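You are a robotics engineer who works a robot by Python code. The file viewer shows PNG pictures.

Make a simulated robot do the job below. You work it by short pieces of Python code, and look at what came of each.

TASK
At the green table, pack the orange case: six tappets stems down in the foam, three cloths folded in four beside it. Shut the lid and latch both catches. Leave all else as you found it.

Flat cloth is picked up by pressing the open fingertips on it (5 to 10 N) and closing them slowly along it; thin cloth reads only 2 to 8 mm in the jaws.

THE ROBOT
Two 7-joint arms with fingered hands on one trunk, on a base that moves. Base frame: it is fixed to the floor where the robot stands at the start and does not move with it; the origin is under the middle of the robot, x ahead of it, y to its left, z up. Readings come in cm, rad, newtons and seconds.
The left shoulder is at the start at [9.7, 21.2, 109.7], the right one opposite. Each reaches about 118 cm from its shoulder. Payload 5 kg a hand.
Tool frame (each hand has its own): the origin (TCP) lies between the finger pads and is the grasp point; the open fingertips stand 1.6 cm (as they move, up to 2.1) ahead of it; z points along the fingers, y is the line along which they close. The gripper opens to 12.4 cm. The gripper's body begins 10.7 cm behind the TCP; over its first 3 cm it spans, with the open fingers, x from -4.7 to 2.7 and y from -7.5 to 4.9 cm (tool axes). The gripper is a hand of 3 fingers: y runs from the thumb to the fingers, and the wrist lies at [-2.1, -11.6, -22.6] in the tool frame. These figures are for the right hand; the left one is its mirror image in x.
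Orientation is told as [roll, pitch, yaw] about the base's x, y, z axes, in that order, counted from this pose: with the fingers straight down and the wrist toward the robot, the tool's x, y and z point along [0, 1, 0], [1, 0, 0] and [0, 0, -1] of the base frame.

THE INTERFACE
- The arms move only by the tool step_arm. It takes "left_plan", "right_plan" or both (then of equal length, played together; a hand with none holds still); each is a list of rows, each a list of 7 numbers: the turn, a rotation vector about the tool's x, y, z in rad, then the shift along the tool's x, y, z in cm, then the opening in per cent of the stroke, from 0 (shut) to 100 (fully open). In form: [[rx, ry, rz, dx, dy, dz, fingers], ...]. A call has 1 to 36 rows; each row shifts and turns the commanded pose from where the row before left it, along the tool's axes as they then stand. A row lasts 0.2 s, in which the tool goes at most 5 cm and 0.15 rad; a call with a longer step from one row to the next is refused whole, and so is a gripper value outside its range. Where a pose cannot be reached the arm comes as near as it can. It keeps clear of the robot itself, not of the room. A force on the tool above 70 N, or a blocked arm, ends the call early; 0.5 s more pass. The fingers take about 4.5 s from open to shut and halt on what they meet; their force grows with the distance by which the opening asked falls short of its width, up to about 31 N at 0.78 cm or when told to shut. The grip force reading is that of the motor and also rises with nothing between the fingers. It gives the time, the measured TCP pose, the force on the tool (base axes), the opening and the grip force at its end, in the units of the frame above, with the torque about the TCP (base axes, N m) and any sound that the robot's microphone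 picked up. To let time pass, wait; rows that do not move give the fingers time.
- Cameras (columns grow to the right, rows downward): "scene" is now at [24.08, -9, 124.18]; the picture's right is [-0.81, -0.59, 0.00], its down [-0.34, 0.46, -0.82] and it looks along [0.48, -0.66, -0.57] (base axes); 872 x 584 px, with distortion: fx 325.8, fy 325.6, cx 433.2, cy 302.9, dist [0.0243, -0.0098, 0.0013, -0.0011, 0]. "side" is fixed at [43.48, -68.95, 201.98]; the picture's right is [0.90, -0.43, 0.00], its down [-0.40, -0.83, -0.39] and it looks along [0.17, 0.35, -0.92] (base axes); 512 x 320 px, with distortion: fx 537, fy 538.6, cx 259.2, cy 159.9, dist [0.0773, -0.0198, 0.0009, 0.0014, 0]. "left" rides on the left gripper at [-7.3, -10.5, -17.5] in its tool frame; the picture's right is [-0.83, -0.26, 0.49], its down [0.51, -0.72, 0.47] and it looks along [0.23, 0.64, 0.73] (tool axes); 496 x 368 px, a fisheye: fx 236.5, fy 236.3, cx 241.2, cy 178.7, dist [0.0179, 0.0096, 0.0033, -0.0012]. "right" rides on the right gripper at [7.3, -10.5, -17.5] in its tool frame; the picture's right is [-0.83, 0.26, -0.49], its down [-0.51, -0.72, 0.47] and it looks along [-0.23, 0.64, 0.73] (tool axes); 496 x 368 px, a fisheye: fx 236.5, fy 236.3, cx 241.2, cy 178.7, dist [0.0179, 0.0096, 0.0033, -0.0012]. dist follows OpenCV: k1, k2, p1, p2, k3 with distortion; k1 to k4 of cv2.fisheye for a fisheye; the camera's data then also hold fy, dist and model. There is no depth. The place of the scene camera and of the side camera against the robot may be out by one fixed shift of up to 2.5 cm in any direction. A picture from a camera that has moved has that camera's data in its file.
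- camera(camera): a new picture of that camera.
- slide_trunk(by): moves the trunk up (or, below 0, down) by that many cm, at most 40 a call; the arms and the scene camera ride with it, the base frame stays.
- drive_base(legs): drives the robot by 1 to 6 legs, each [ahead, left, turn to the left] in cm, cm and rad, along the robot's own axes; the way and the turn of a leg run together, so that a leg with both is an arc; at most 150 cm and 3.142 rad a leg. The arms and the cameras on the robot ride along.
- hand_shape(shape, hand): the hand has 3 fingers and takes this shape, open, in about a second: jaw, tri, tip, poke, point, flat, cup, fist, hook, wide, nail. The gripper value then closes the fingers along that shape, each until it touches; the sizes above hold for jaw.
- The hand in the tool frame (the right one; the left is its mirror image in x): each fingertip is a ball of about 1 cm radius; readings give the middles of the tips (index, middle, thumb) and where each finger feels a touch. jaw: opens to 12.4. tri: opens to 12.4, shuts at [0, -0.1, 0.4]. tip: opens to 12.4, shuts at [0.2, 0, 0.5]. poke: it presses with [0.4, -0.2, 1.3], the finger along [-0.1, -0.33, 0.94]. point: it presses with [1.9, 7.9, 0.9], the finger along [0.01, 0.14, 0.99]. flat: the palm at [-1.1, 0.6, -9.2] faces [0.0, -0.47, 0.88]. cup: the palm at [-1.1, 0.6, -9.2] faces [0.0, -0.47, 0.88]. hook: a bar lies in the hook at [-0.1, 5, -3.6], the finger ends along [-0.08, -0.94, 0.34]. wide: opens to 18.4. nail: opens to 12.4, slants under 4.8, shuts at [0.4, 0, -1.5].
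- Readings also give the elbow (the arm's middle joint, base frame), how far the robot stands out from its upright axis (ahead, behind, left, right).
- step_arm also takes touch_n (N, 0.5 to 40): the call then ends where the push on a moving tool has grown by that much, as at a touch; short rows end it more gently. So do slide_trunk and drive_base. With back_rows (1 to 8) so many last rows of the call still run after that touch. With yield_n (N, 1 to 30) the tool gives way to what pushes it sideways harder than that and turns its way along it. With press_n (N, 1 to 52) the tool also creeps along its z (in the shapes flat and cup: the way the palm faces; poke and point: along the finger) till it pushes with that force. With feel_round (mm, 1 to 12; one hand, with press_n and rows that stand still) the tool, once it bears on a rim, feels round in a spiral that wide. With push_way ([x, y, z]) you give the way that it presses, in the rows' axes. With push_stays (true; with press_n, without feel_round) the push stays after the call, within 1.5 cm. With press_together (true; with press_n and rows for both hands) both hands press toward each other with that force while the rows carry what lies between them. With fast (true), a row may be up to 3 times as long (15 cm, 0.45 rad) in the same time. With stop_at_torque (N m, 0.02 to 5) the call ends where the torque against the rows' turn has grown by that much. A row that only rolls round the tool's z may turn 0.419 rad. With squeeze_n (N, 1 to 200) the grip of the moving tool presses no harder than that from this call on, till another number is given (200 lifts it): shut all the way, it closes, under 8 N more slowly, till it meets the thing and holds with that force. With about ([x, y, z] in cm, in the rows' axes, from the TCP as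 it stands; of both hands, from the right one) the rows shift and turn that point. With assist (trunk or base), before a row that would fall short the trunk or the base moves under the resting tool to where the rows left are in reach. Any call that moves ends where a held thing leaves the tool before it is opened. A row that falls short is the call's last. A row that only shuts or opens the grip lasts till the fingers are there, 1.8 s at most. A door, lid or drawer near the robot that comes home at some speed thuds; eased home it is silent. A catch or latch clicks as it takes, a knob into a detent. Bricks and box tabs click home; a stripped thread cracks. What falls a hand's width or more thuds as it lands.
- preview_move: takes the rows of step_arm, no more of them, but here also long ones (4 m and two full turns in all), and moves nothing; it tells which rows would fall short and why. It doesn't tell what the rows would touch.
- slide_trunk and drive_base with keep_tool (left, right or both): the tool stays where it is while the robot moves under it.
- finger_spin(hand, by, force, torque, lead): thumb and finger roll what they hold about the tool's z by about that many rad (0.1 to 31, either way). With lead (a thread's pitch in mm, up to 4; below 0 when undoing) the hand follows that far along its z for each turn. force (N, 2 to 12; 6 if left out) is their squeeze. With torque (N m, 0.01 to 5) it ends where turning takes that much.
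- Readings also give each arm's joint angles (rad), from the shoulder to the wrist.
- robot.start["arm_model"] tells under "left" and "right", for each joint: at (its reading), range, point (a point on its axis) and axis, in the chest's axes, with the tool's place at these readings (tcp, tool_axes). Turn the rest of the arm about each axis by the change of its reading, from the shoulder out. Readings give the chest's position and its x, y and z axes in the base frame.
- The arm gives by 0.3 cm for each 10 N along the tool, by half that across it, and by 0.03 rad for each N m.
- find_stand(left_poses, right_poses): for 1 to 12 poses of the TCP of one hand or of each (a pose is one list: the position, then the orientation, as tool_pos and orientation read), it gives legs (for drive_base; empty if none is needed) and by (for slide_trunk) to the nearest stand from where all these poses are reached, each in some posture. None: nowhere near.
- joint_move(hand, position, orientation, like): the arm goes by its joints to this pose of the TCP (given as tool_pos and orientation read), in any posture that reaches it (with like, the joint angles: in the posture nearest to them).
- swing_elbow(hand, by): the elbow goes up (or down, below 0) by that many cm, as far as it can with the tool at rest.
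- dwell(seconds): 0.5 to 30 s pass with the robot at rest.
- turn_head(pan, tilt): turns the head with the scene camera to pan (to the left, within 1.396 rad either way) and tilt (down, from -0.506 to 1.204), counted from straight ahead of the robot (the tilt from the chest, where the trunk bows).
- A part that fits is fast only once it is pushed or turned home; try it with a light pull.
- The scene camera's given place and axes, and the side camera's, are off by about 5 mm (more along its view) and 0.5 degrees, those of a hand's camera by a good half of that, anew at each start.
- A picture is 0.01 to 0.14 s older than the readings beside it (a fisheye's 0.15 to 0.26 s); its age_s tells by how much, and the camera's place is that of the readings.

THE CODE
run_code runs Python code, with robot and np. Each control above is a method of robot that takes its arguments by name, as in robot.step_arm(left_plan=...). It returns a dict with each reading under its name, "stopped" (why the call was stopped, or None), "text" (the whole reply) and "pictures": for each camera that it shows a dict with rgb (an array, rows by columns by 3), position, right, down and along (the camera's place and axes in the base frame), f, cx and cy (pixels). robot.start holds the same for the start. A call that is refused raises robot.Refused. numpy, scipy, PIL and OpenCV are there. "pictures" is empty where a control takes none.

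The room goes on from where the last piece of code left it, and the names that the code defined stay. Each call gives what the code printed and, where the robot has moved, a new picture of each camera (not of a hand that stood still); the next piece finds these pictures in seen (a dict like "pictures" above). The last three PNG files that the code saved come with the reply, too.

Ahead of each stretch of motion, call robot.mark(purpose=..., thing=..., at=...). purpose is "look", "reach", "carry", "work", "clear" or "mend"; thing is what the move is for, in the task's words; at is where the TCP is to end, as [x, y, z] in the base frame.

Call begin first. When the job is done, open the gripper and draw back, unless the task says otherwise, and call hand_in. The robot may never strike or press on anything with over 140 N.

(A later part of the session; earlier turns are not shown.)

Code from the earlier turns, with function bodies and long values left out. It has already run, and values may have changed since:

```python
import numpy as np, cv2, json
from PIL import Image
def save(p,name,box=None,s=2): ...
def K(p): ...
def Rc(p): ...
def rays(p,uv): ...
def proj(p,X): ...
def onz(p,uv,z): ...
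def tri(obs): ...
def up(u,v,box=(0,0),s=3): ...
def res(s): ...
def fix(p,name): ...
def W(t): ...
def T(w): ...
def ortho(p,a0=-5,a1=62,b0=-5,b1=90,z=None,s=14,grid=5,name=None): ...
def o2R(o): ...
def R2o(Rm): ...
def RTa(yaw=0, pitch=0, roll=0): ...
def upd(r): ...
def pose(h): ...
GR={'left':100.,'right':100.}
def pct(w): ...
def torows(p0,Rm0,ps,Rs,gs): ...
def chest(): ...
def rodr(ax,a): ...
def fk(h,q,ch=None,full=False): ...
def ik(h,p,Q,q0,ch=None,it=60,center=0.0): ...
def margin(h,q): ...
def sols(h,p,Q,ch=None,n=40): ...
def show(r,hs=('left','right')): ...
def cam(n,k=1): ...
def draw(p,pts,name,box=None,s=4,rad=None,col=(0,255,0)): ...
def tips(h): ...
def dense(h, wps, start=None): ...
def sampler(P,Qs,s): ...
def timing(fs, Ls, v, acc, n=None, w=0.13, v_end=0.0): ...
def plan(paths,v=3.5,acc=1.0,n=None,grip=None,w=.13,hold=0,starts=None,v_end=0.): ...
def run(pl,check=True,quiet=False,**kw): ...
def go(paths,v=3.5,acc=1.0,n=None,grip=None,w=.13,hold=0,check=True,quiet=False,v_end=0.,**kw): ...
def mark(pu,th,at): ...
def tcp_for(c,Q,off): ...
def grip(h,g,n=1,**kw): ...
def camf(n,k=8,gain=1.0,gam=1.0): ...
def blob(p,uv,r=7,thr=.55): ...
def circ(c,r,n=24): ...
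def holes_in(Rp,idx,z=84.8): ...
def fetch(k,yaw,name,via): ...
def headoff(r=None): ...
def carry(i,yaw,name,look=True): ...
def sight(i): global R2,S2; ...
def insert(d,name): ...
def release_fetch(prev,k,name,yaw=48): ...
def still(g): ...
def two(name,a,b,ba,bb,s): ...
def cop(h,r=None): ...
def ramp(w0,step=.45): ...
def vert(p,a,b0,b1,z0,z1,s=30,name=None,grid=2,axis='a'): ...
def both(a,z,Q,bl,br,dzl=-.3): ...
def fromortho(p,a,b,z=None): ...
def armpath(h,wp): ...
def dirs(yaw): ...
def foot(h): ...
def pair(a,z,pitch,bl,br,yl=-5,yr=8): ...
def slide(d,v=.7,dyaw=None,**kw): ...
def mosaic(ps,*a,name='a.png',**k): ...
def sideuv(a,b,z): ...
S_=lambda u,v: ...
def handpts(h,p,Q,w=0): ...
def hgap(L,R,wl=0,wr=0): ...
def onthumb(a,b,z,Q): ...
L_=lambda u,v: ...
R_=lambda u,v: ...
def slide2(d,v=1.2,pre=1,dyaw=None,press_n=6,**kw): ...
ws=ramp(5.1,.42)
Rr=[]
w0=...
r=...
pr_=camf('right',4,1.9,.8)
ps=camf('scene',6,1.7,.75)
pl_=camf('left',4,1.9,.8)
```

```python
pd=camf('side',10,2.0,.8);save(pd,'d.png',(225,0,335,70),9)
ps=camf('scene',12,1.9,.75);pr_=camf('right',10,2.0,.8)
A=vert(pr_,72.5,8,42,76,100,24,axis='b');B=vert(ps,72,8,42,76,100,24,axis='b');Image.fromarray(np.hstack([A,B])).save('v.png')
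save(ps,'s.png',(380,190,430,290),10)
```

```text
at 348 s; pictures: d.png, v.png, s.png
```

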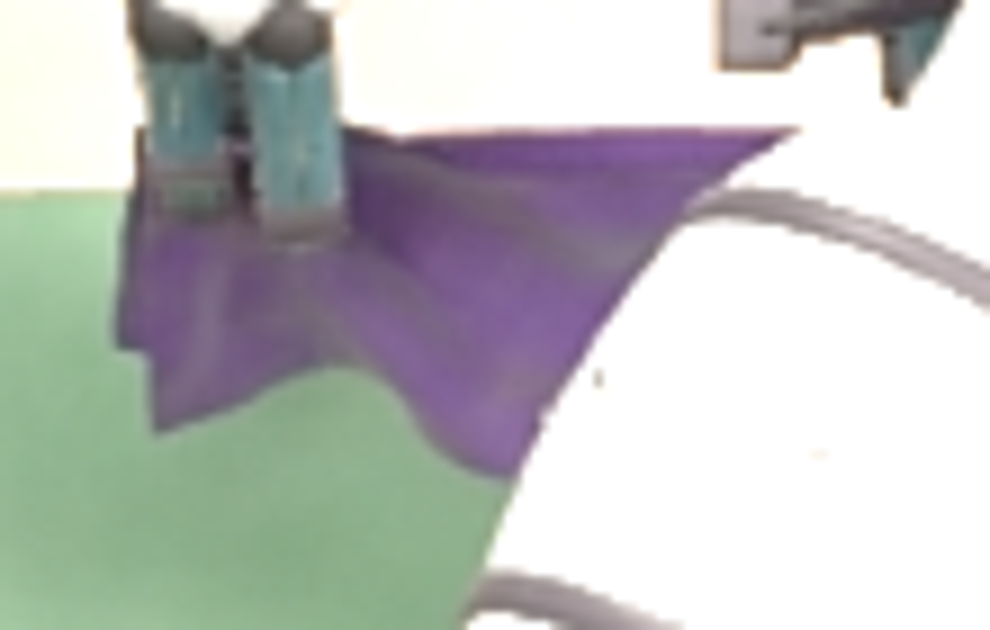

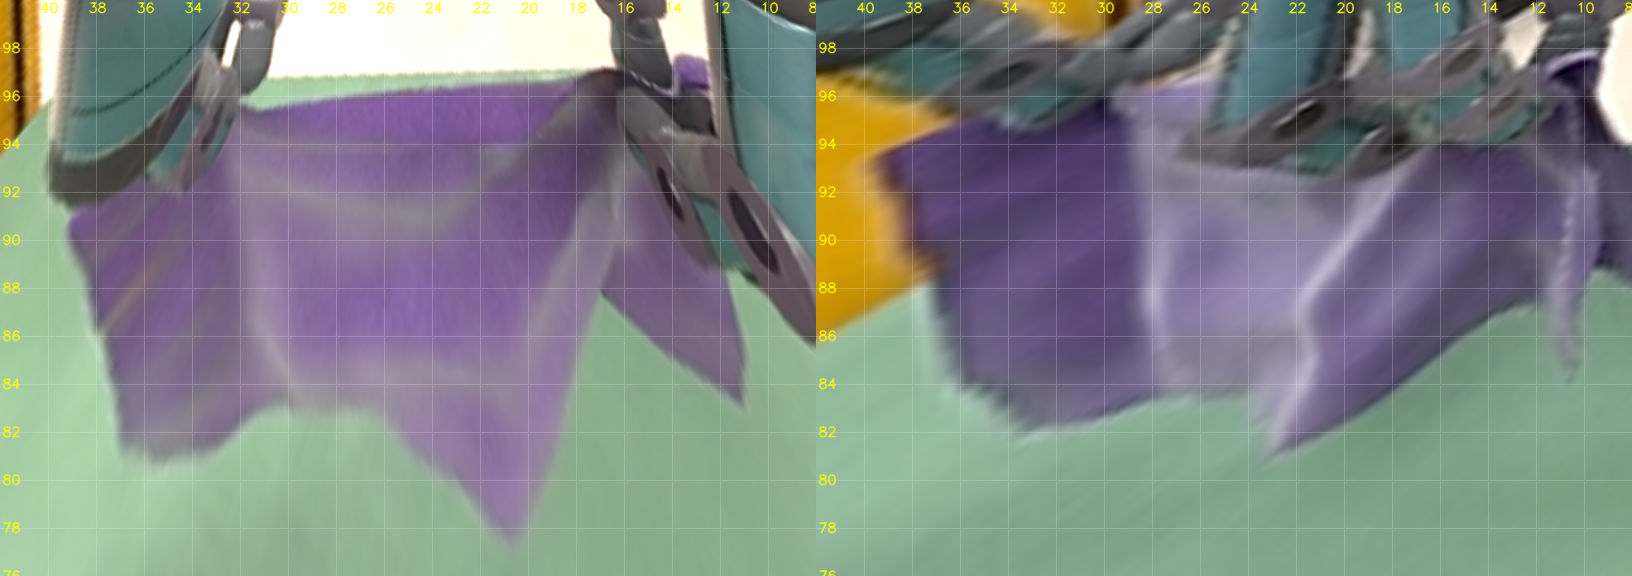

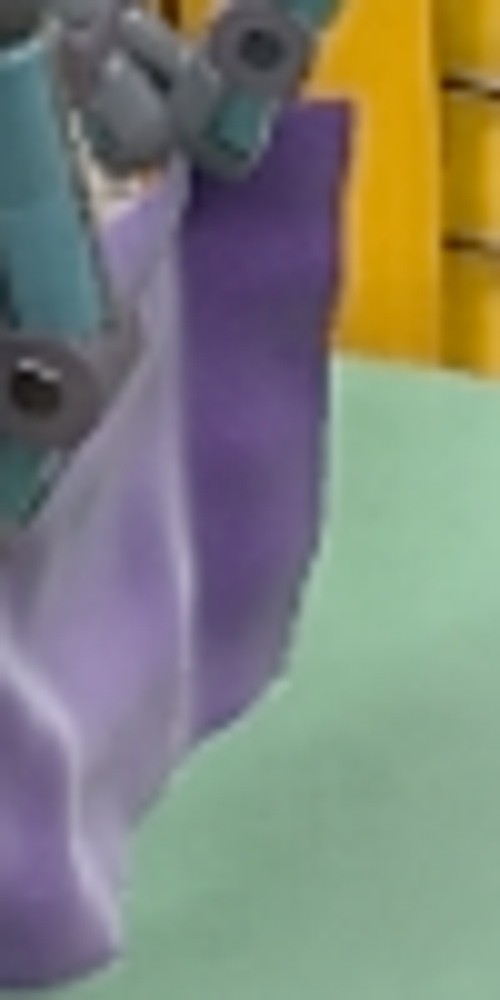

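```python
R_=lambda u,v:(pr_,up(u,v,(0,60),3));S_=lambda u,v:(ps,up(u,v,(320,180),6))
for n,o in dict(top=[R_(803,624),S_(570,123)],bot=[R_(637,652),S_(530,467)],mid=[R_(545,590),S_(478,507)],bulge=[R_(335,515),S_(435,632)],C2=[R_(162,355),S_(260,782)]).items():
    X,e=tri(o);print(n,T(X),e)
```

```text
top [37.04 71.02 94.46] [array([ 0.3, -1.3]), array([0.6, 0.2])]
bot [37.37 73.26 79.  ] [array([ 0.4, -2.5]), array([1.5, 0.3])]
mid [31.51 73.39 80.69] [array([ 0.4, -1.4]), array([0.9, 0.3])]
bulge [21.58 71.13 82.2 ] [array([ 0.2, -0.7]), array([0.4, 0.1])]
C2 [11.3  72.55 83.47] [array([ 0.4, -1. ]), array([0.7, 0.3])]
at 348 s; pictures: none, as the robot has not moved
```

```python
wps=[(72.2,93.2,3),(68.2,89.8,7),(63.7,85.8,12),(59.7,82.9,16),(56.5,81.5,18)]
Lp=[([13.85,b,z-.2],RTa(-90,-p)) for b,z,p in wps];Rp=[([33.1,b,z],RTa(92,p)) for b,z,p in wps]
armpath('left',Lp[-1:]);armpath('right',Rp[-1:]);print(hgap(Lp[-1],Rp[-1]))
mark('work','purple cloth: first fold',Rp[-1][0])
r=go({'left':Lp,'right':Rp},v=1.8,acc=.5,squeeze_n=12)
pl_=camf('left',3,1.7,.8); pr_=camf('right',3,1.7,.8);ps=camf('scene',4,1.7,.8);pd=camf('side',4,1.5,.8)
A=ortho(ps,6,44,50,80,z=79,s=18,grid=2);B=ortho(pr_,6,44,50,80,z=79,s=18,grid=2);C=ortho(pd,6,44,50,80,z=79,s=18,grid=2);Image.fromarray(np.hstack([A,B,C])).save('h.png')
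save(ps,'s.png',(350,230,520,365),6)
```

```text
[13.85 56.5  81.3 ] [ 1.84  0.32 -1.15  1.55  1.47 -1.63 -0.81] 0.0 elb [-18.37  86.14  95.05] wrist [ 15.99  60.54 106.33]
[33.1 56.5 81.5] [ 1.67  0.66 -0.87  1.31  1.76 -1.09 -0.86] 0.0 elb [ 4.79  7.93 91.82] wrist [35.86 38.6  99.37]
(np.float64(11.4), array([15.95, 50.02, 90.24]), array([26.37, 40.08, 95.7 ]))
rows 16
t 352.5 stopped: None
left T [13.8  56.55 81.27] z [ 0.    0.31 -0.95] y [-0.   -0.95 -0.31] F [ 0.5  0.1 -0.5] open 0.25 grip 11.4 q [ 1.84  0.32 -1.14  1.55  1.46 -1.64 -0.81] elb [-18.41  86.13  94.79]
right T [33.1  56.6  81.61] z [-0.01  0.31 -0.95] y [-0.04  0.95  0.31] F [-1.32  0.32 -0.2 ] open 0.78 grip 12.1 q [ 1.68  0.65 -0.88  1.31  1.76 -1.09 -0.86] elb [ 4.9   7.99 92.01]
   left joints allow a turn about the tool's z of : [2.269, -2.094]
   right joints allow a turn about the tool's z of : [3.665, -2.094]
at 352 s; pictures: scene, right, left, side, h.png, s.png
```

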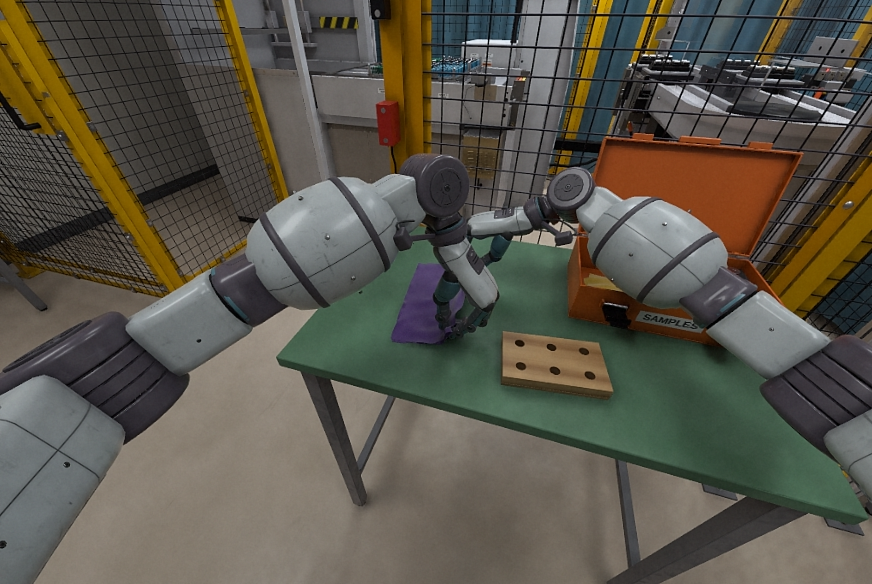

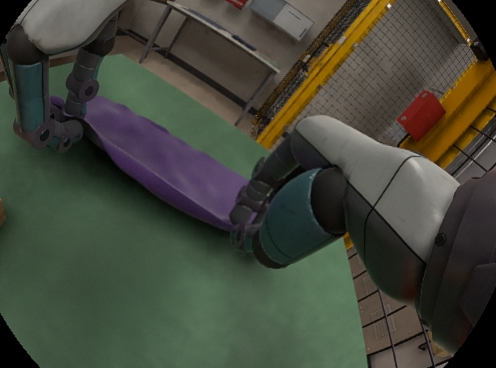

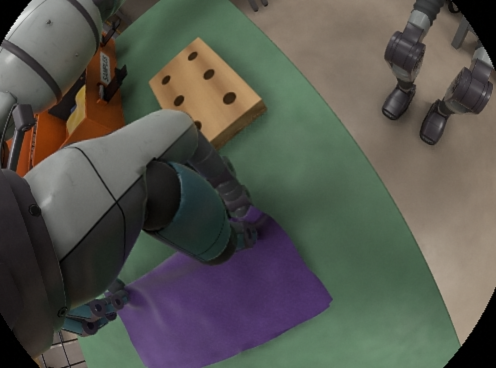

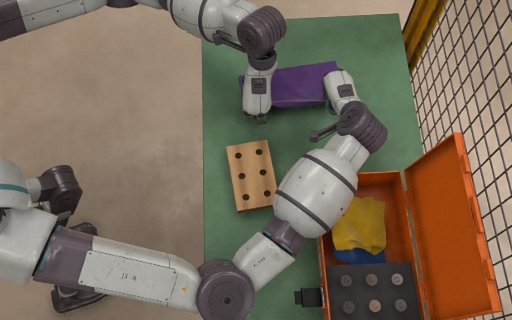

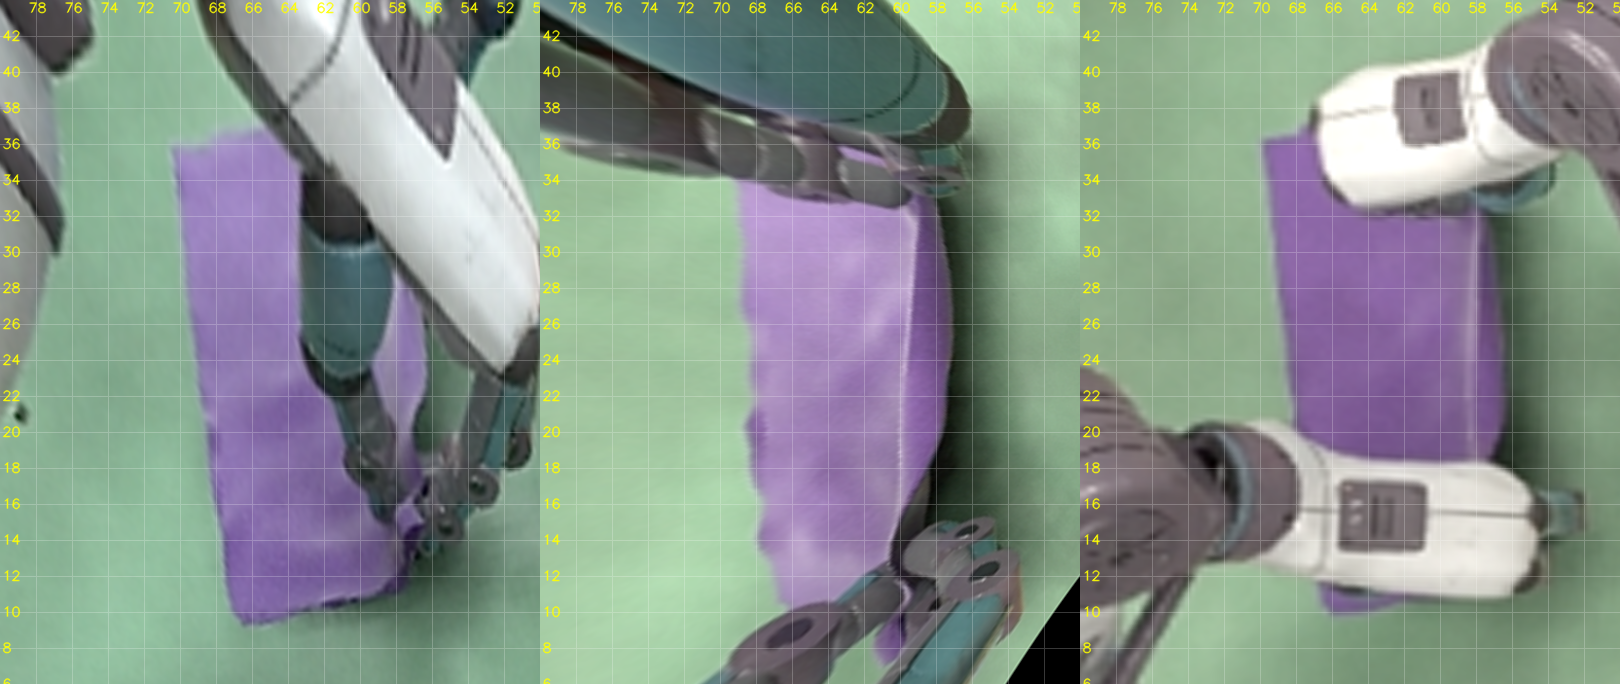

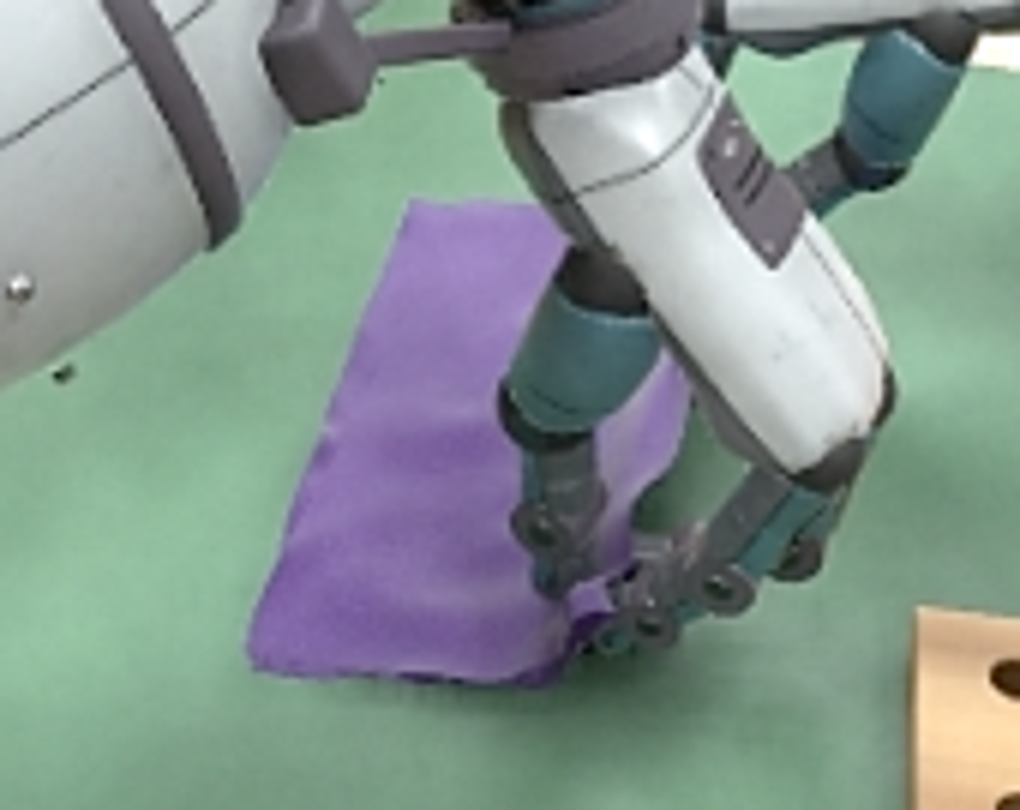

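```python
mark('clear','purple cloth',[33.1,56.6,81.6])
r=robot.step_arm(left_plan=[still(pct(2.6))],right_plan=[still(pct(2.6))]);upd(r);GR['left']=GR['right']=pct(2.6);print(r['stopped'])
Rp=[([33.1,56.4,85.5],RTa(88,15)),([30,57.5,88.5],RTa(62,10)),([26,60,88],RTa(30,4)),([23.3,62,85],RTa(6,0))]
Lp=[([13.8,56.5,85.5],RTa(-88,-15)),([12.5,66,90],RTa(-72,-5)),([11.5,77,92],RTa(-52,3)),([11,86,93],RTa(-35,8))]
print([hgap(a,b,2.6,6)[0] for a,b in zip(Lp,Rp)]);armpath('right',Rp);armpath('left',Lp)
mark('reach','purple cloth: second fold',[23.3,62,85])
r=go({'left':Lp,'right':Rp},v=3,acc=.8,grip={'right':lambda u:pct(2.6+3.9*min(1,max(0,(u-.15)/.5))),'left':pct(2.6)})
pl_=camf('left',3,1.7,.8); pr_=camf('right',3,1.7,.8);ps=camf('scene',4,1.7,.8);pd=camf('side',4,1.5,.8)
Image.fromarray(np.hstack([ortho(p,6,42,51,75,z=78.9,s=18,grid=2) for p in (pl_,pr_,ps,pd)])).save('h.png')
```

```text
None
[np.float64(10.28), np.float64(10.46), np.float64(10.17), np.float64(11.65)]
[33.1 56.4 85.5] [ 1.74  0.68 -0.92  1.37  1.69 -1.09 -0.69] 0.0 elb [ 5.67  7.25 94.49] wrist [ 34.63  39.31 104.29]
[30.  57.5 88.5] [ 1.83  0.76 -1.07  1.66  1.23 -1.02  0.13] 0.0 elb [ 5.86  4.29 98.11] wrist [ 24.69  42.97 108.7 ]
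[26 60 88] [ 1.88  0.66 -1.15  1.8   0.81 -1.39  0.91] 0.0 elb [ 7.42  9.48 98.68] wrist [ 15.7   51.59 109.69]
[23.3 62.  85. ] [ 1.87  0.52 -1.19  1.77  0.68 -1.71  1.32] 0.0 elb [ 7.93 15.8  97.12] wrist [ 12.    58.67 107.55]
[13.8 56.5 85.5] [ 1.86  0.32 -1.09  1.56  1.51 -1.65 -0.77] 0.0 elb [-18.23  86.57  96.12] wrist [ 15.75  61.92 110.28]
[12.5 66.  90. ] [ 1.82  0.51 -0.93  1.63  1.59 -1.57 -0.64] 0.001 elb [-24.98  93.4   95.69] wrist [ 11.57  75.75 113.47]
[11.5 77.  92. ] [ 1.74  0.71 -0.8   1.67  1.59 -1.43 -0.5 ] 0.001 elb [-33.39  98.82  95.09] wrist [  5.33  88.35 113.91]
[11 86 93] [ 1.67  0.85 -0.72  1.68  1.53 -1.29 -0.36] 0.0 elb [-39.65 101.57  95.26] wrist [  0.26  96.12 113.72]
rows 17
t 357.2 stopped: None
left T [10.99 86.01 93.04] z [ 0.11 -0.08 -0.99] y [ 0.81 -0.57  0.14] F [-0.26  0.11 -0.1 ] open 2.6 grip 0.2 q [ 1.68  0.85 -0.72  1.68  1.54 -1.29 -0.37] elb [-39.68 101.57  95.4 ]
right T [23.34 62.03 85.  ] z [-0.  0. -1.] y [ 0.99  0.11 -0.  ] F [-0.41 -0.06 -0.2 ] open 6.31 grip 0.0 q [ 1.83  0.51 -1.14  1.76  0.66 -1.72  1.29] elb [ 7.47 16.12 95.8 ]
   left joints allow a turn about the tool's z of : [2.618, -3.142]
   right joints allow a turn about the tool's z of : [2.094, -4.014]
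at 357 s; pictures: scene, right, left, side, h.png
```

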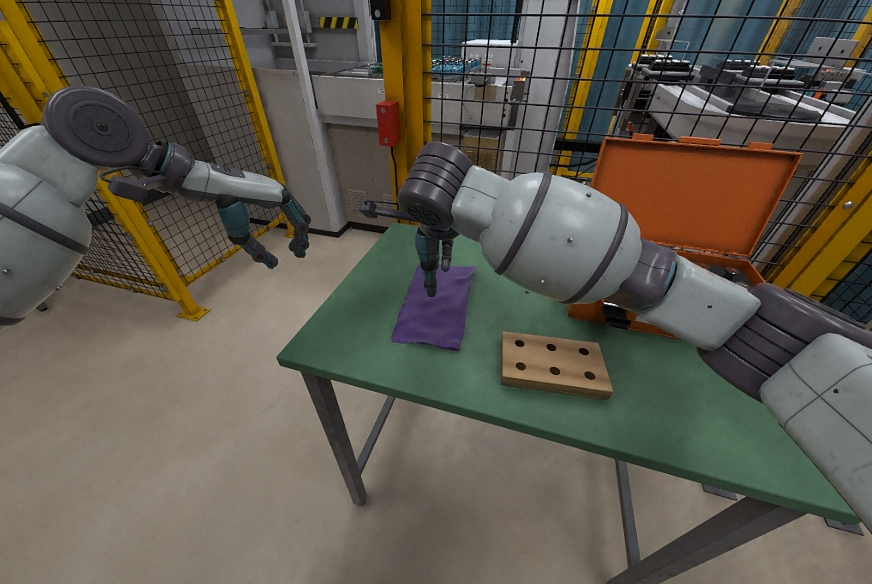

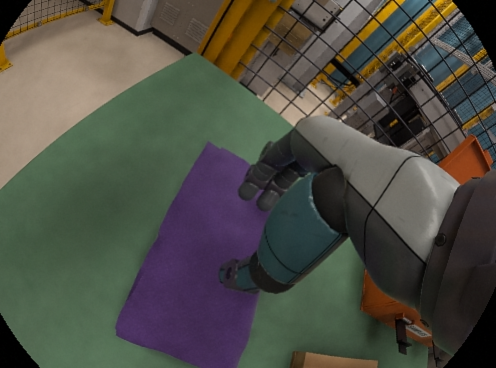

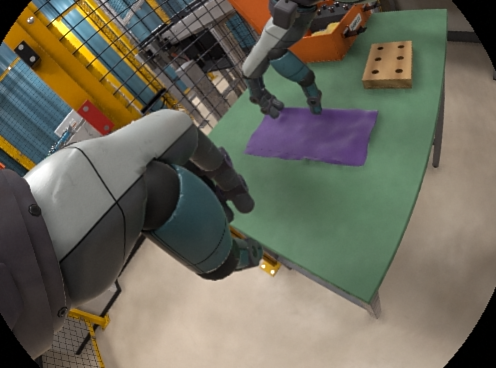

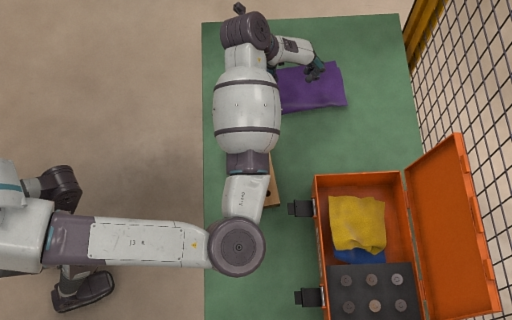

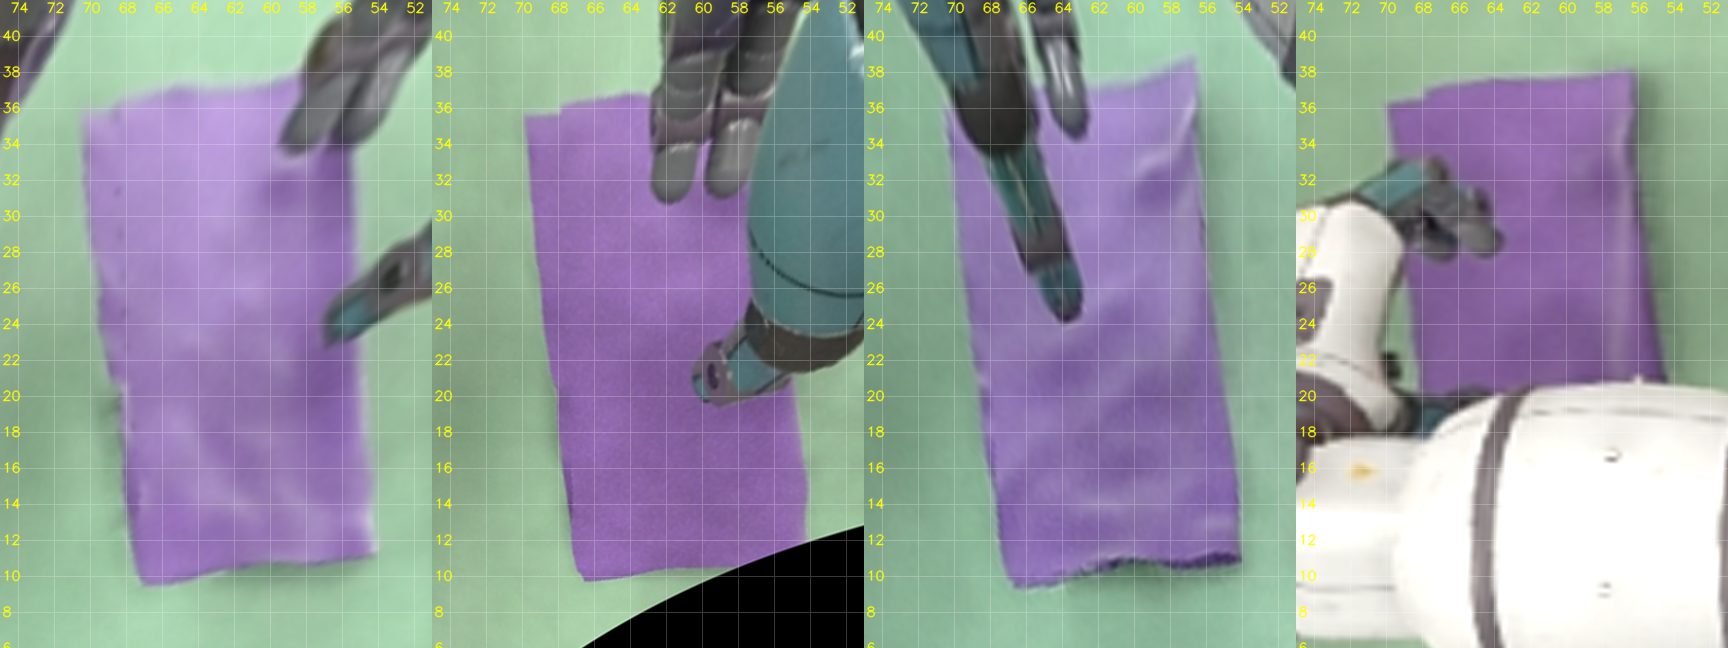

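```python
mark('reach','purple cloth: second fold',[23.7,62.1,79.8])
Q=RTa(6,0.1)
r=go({'right':[([23.7,62.1,82.5],Q),([23.7,62.1,80.4],Q)]},v=1.5,acc=.5,grip={'right':pct(6.5)},touch_n=6,quiet=True)
r=robot.step_arm(right_plan=[still(pct(6.5))]*4,press_n=10);show(r,['right']);print(cop('right'))
```

```text
t 361.1 stopped: None
right T [23.68 62.11 79.69] z [ 0.  0. -1.] y [1.  0.1 0. ] F [-1.02 -0.42  8.9 ] open 6.49 grip 0.1 q [ 1.78  0.51 -1.18  1.74  0.6  -1.66  1.31] elb [ 6.74 15.81 93.41]
   left_mean force : [-0.13, 0.09, -0.24]
   right_mean force : [-0.7, 0.23, 5.47]
   right joints allow a turn about the tool's z of : [1.745, -4.014]
(array([ 0.39, -0.28]), array([-0.32, -1.05, -8.9 ]))
at 361 s; pictures: scene, right, side
```

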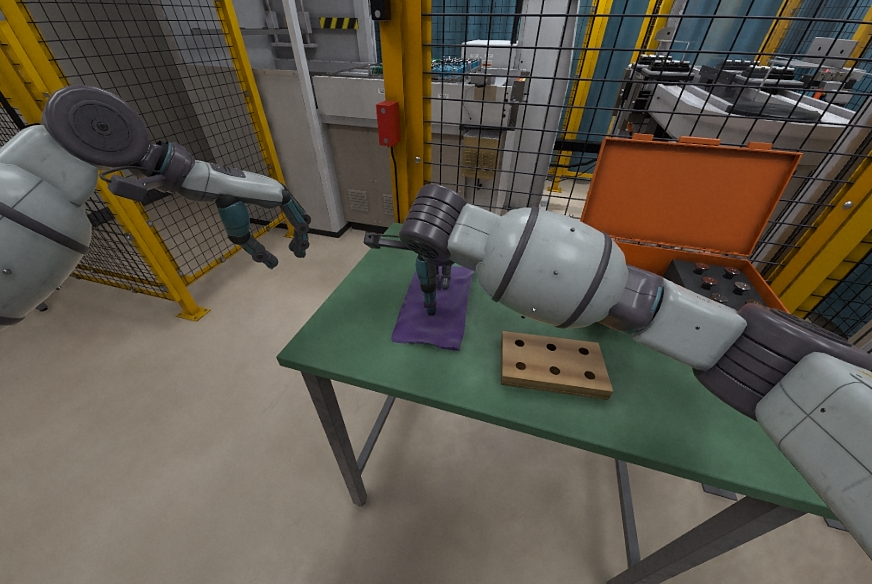

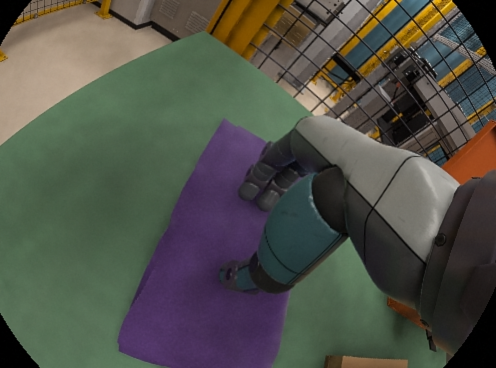

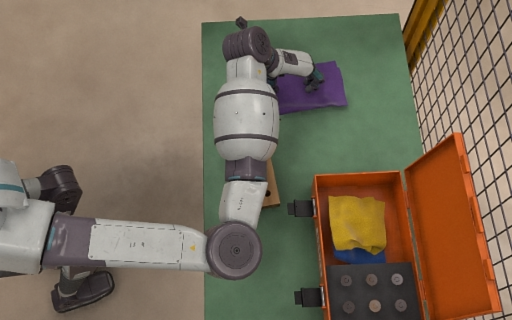

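```python
mark('work','purple cloth: second fold',[23.7,62.1,79.6])
ws=ramp(6.5)
Rr=[still(pct(w)) for w in ws[:6]];Rr[0][0]=-.003
r=robot.step_arm(right_plan=Rr,press_n=10,squeeze_n=12);GR['right']=pct(ws[5]);show(r,['right']);print(cop('right'))
pl_=camf('left',3,1.7,.8); pr_=camf('right',3,1.7,.8);ps=camf('scene',4,1.7,.8);pd=camf('side',4,1.5,.8)
Image.fromarray(np.hstack([ortho(p,6,42,51,75,z=78.9,s=18,grid=2) for p in (pl_,pr_,ps,pd)])).save('h.png')
save(pl_,'l.png',(235,80,395,180),6)
```

```text
t 362.8 stopped: None
right T [23.7  62.11 79.63] z [ 0.01  0.01 -1.  ] y [1.   0.1  0.01] F [ 0.28  0.12 10.8 ] open 3.03 grip 2.0 q [ 1.78  0.51 -1.18  1.75  0.59 -1.66  1.32] elb [ 6.69 15.67 93.21]
   left_mean force : [-0.24, 0.02, -0.36]
   right_mean force : [-0.69, 0.28, 9.58]
   right joints allow a turn about the tool's z of : [1.745, -4.014]
(array([0.59, 2.28]), array([  0.14,   0.36, -10.8 ]))
at 363 s; pictures: scene, right, side, h.png, l.png
```

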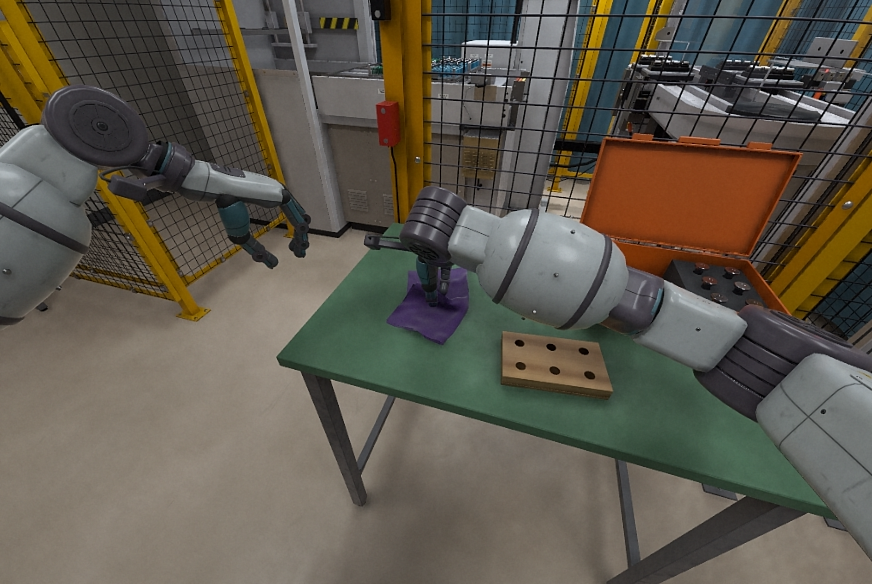

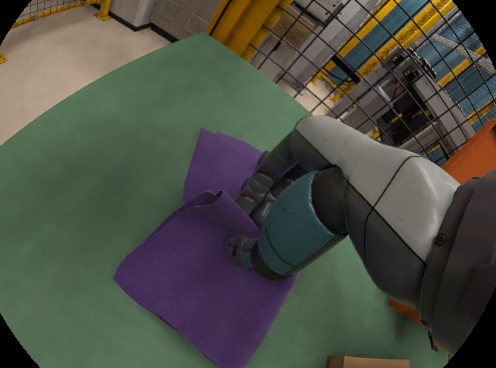

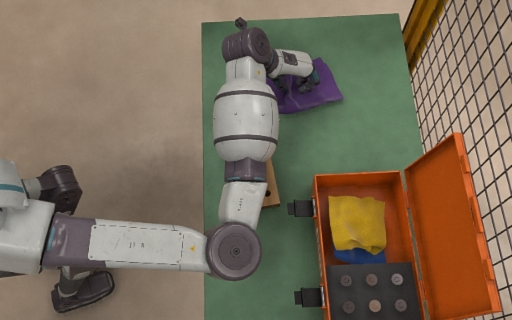

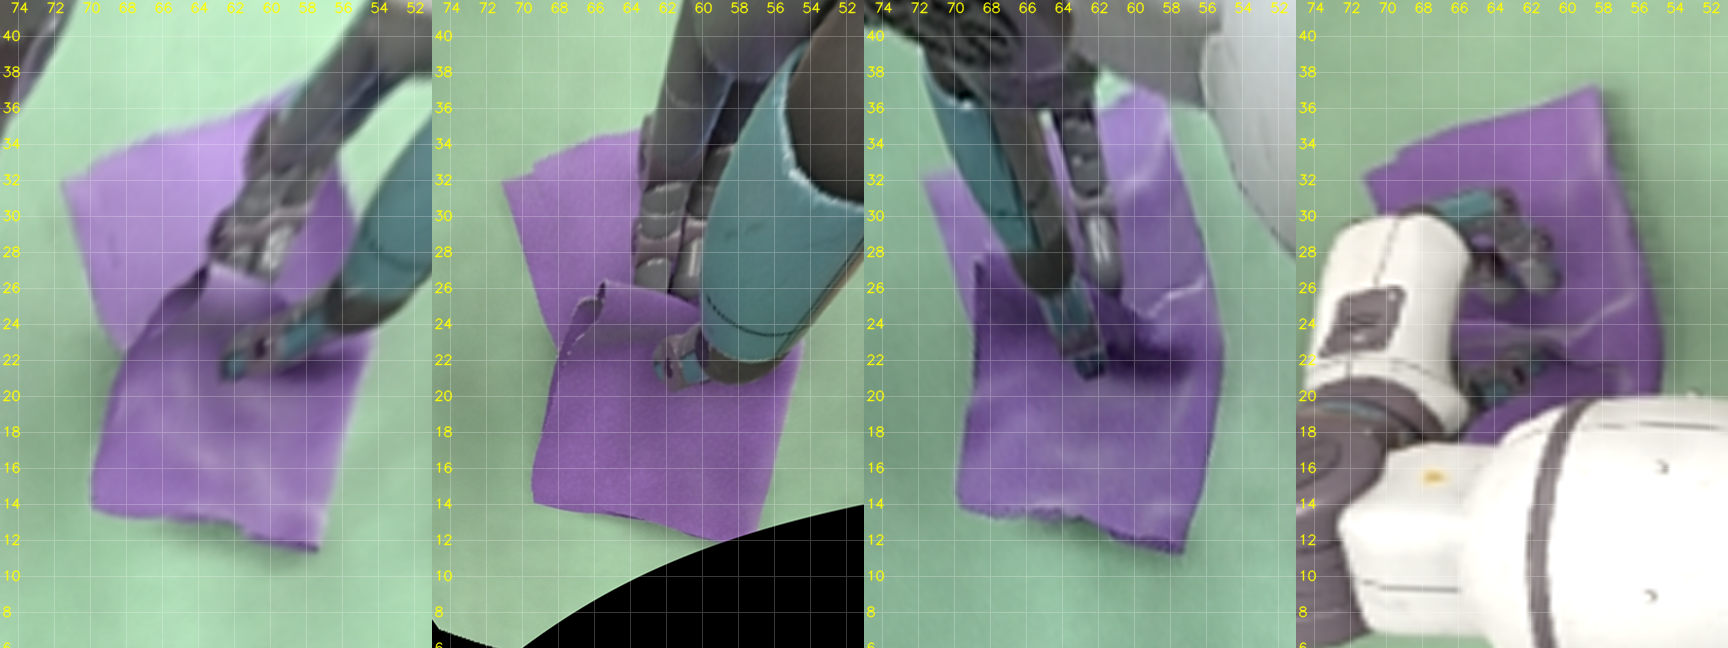

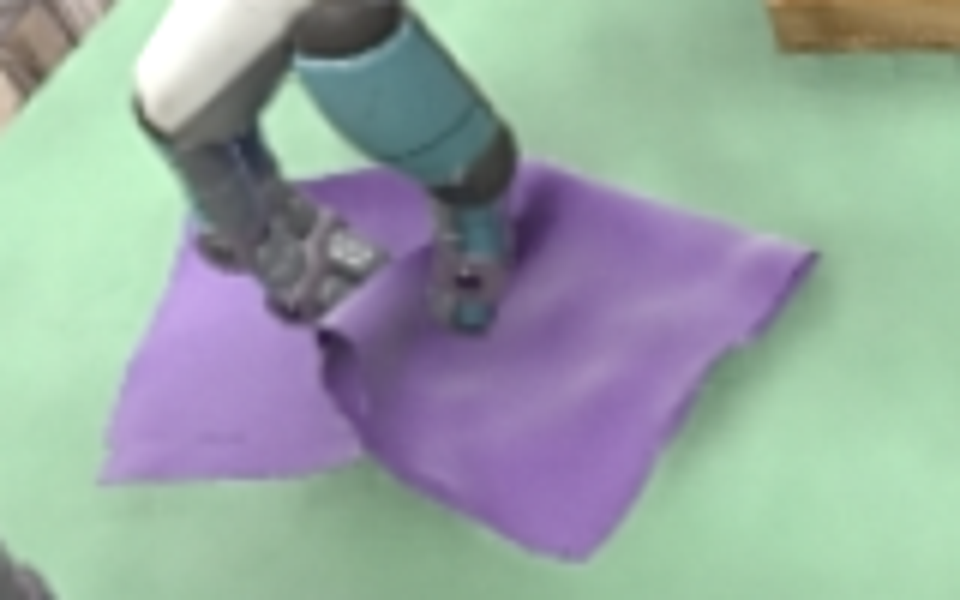

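```python
r=robot.step_arm(right_plan=[still(pct(w)) for w in [2.5,2.05,1.6,0,0]],press_n=10,squeeze_n=12);GR['right']=0;show(r,['right'])
if r['stopped']:
    r=robot.step_arm(right_plan=[still(0)]*2,press_n=8,squeeze_n=12);show(r,['right'])
mark('work','purple cloth: second fold',[23.7,62.1,86])
r=go({'right':[([23.7,62.1,86],None)]},v=1.4,acc=.5,squeeze_n=12,v_end=0.3)
pl_=camf('left',3,1.7,.8);ps=camf('scene',4,1.7,.8);pr_=camf('right',3,1.7,.8)
save(pl_,'l.png',(235,60,395,180),6);save(ps,'s.png',(370,240,500,360),7);save(pr_,'r.png',(90,100,330,368),3.5)
```

```text
t 364.8 stopped: None
right T [23.73 62.12 79.53] z [ 0.01  0.01 -1.  ] y [0.99 0.1  0.01] F [ 0.08 -0.72 10.7 ] open 1.39 grip 12.3 q [ 1.77  0.51 -1.18  1.75  0.59 -1.66  1.32] elb [ 6.69 15.67 93.21]
   left_mean force : [-0.17, 0.02, -0.33]
   right_mean force : [0.42, -0.15, 9.13]
   right joints allow a turn about the tool's z of : [1.745, -4.014]
rows 7
t 366.7 stopped: None
right T [23.64 62.04 85.41] z [ 0.    0.01 -1.  ] y [1.  0.1 0. ] F [-0.45  0.03 -0.4 ] open 0.47 grip 11.9 q [ 1.84  0.51 -1.14  1.76  0.65 -1.73  1.29] elb [ 7.54 16.24 95.81]
   right joints allow a turn about the tool's z of : [1.92, -4.014]
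at 367 s; pictures: scene, right, side, l.png, s.png, r.png
```

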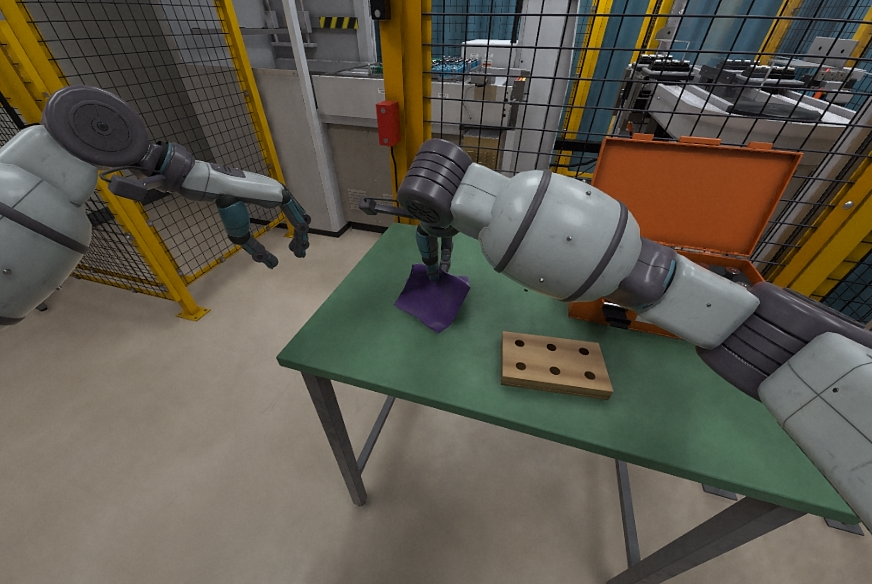

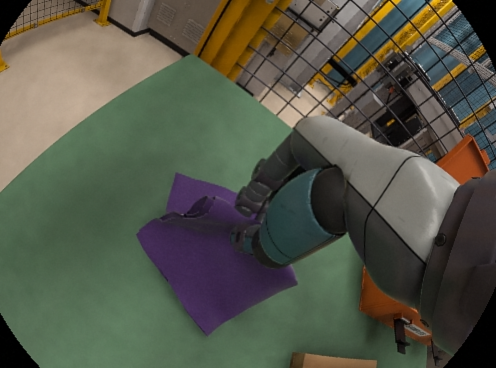

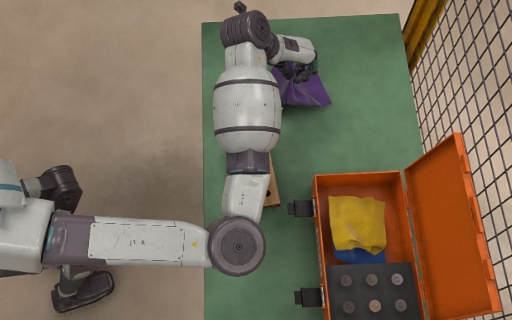

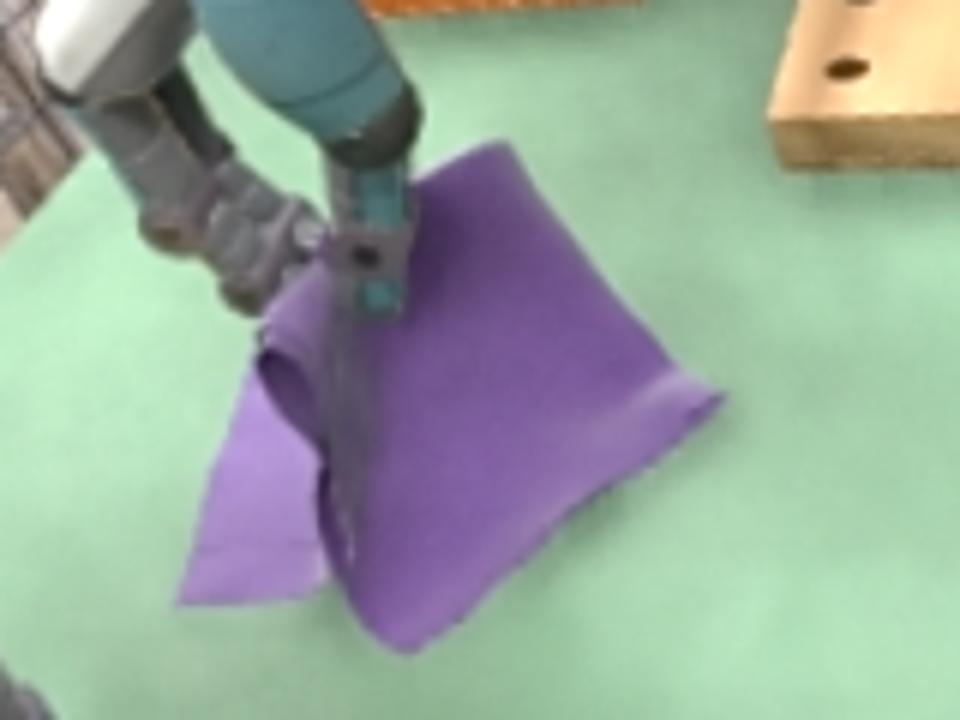

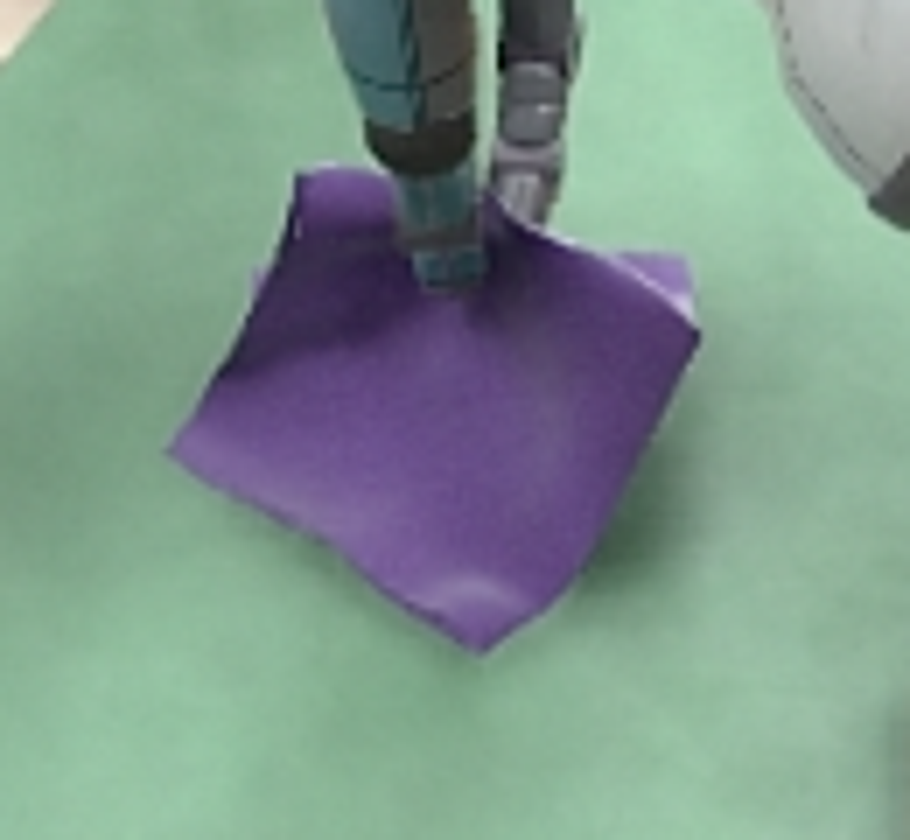

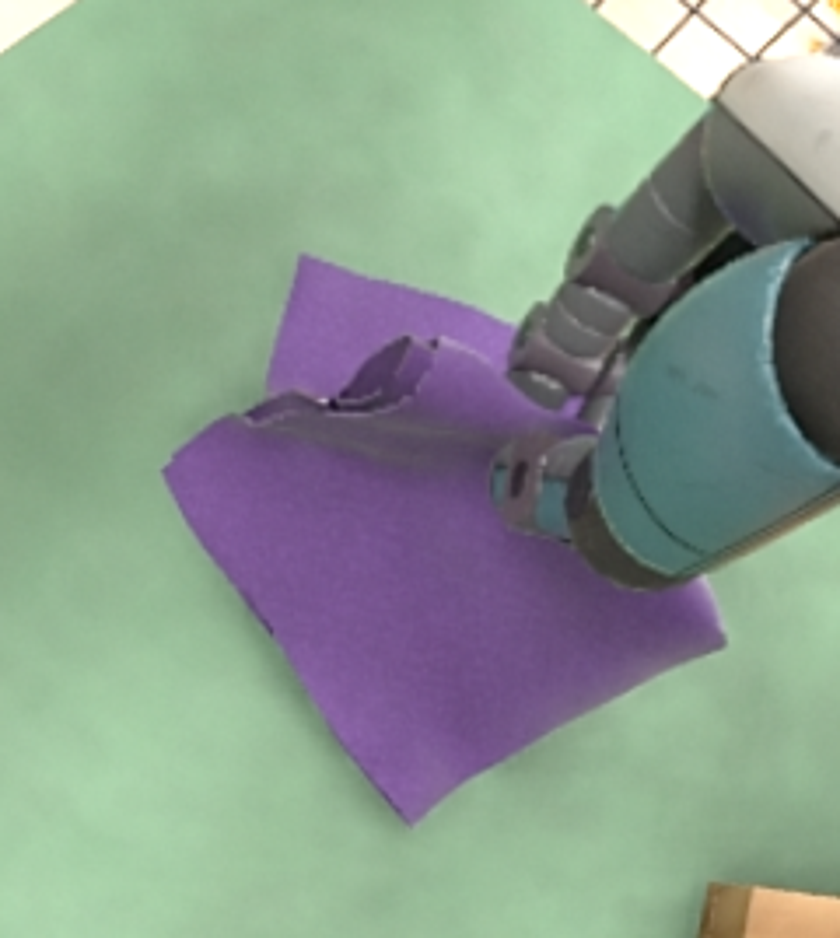

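```python
Rp=[([23.8,62,93],RTa(10,0)),([25,58.5,99],RTa(45,4)),([30,48,100],RTa(90,14))]
armpath('right',Rp)
mark('carry','purple cloth',[30,48,100])
r=go({'right':Rp},v=2.4,acc=.7,squeeze_n=12,v_end=0.5)
pl_=camf('left',3,1.7,.8);ps=camf('scene',4,1.7,.8);pr_=camf('right',3,1.7,.8)
save(pl_,'l.png',(200,0,360,110),6);save(ps,'s.png',(450,170,600,310),6);save(pr_,'r.png',(120,140,330,330),4.5)
```

```text
[23.8 62.  93. ] [ 1.93  0.5  -1.09  1.76  0.74 -1.76  1.19] 0.0 elb [ 8.57 16.73 99.68] wrist [ 12.76  57.88 115.55]
[25.  58.5 99. ] [ 1.95  0.67 -0.99  1.78  1.05 -1.42  0.57] 0.0 elb [  7.86   8.71 101.87] wrist [ 17.22  47.7  120.69]
[ 30  48 100] [ 1.85  0.82 -0.83  1.51  1.79 -1.29 -0.6 ] 0.0 elb [  5.29   1.42 100.39] wrist [ 32.13  31.3  119.08]
rows 17
t 370.7 stopped: None
right T [ 29.95  48.16 100.03] z [ 0.    0.24 -0.97] y [-0.    0.97  0.24] F [-0.72 -0.08 -0.3 ] open 0.44 grip 12.2 q [ 1.81  0.78 -0.74  1.5   1.74 -1.34 -0.59] elb [ 5.39  2.69 98.69]
   right joints allow a turn about the tool's z of : [3.84, -2.269]
at 372 s; pictures: scene, right, side, l.png, s.png, r.png
```

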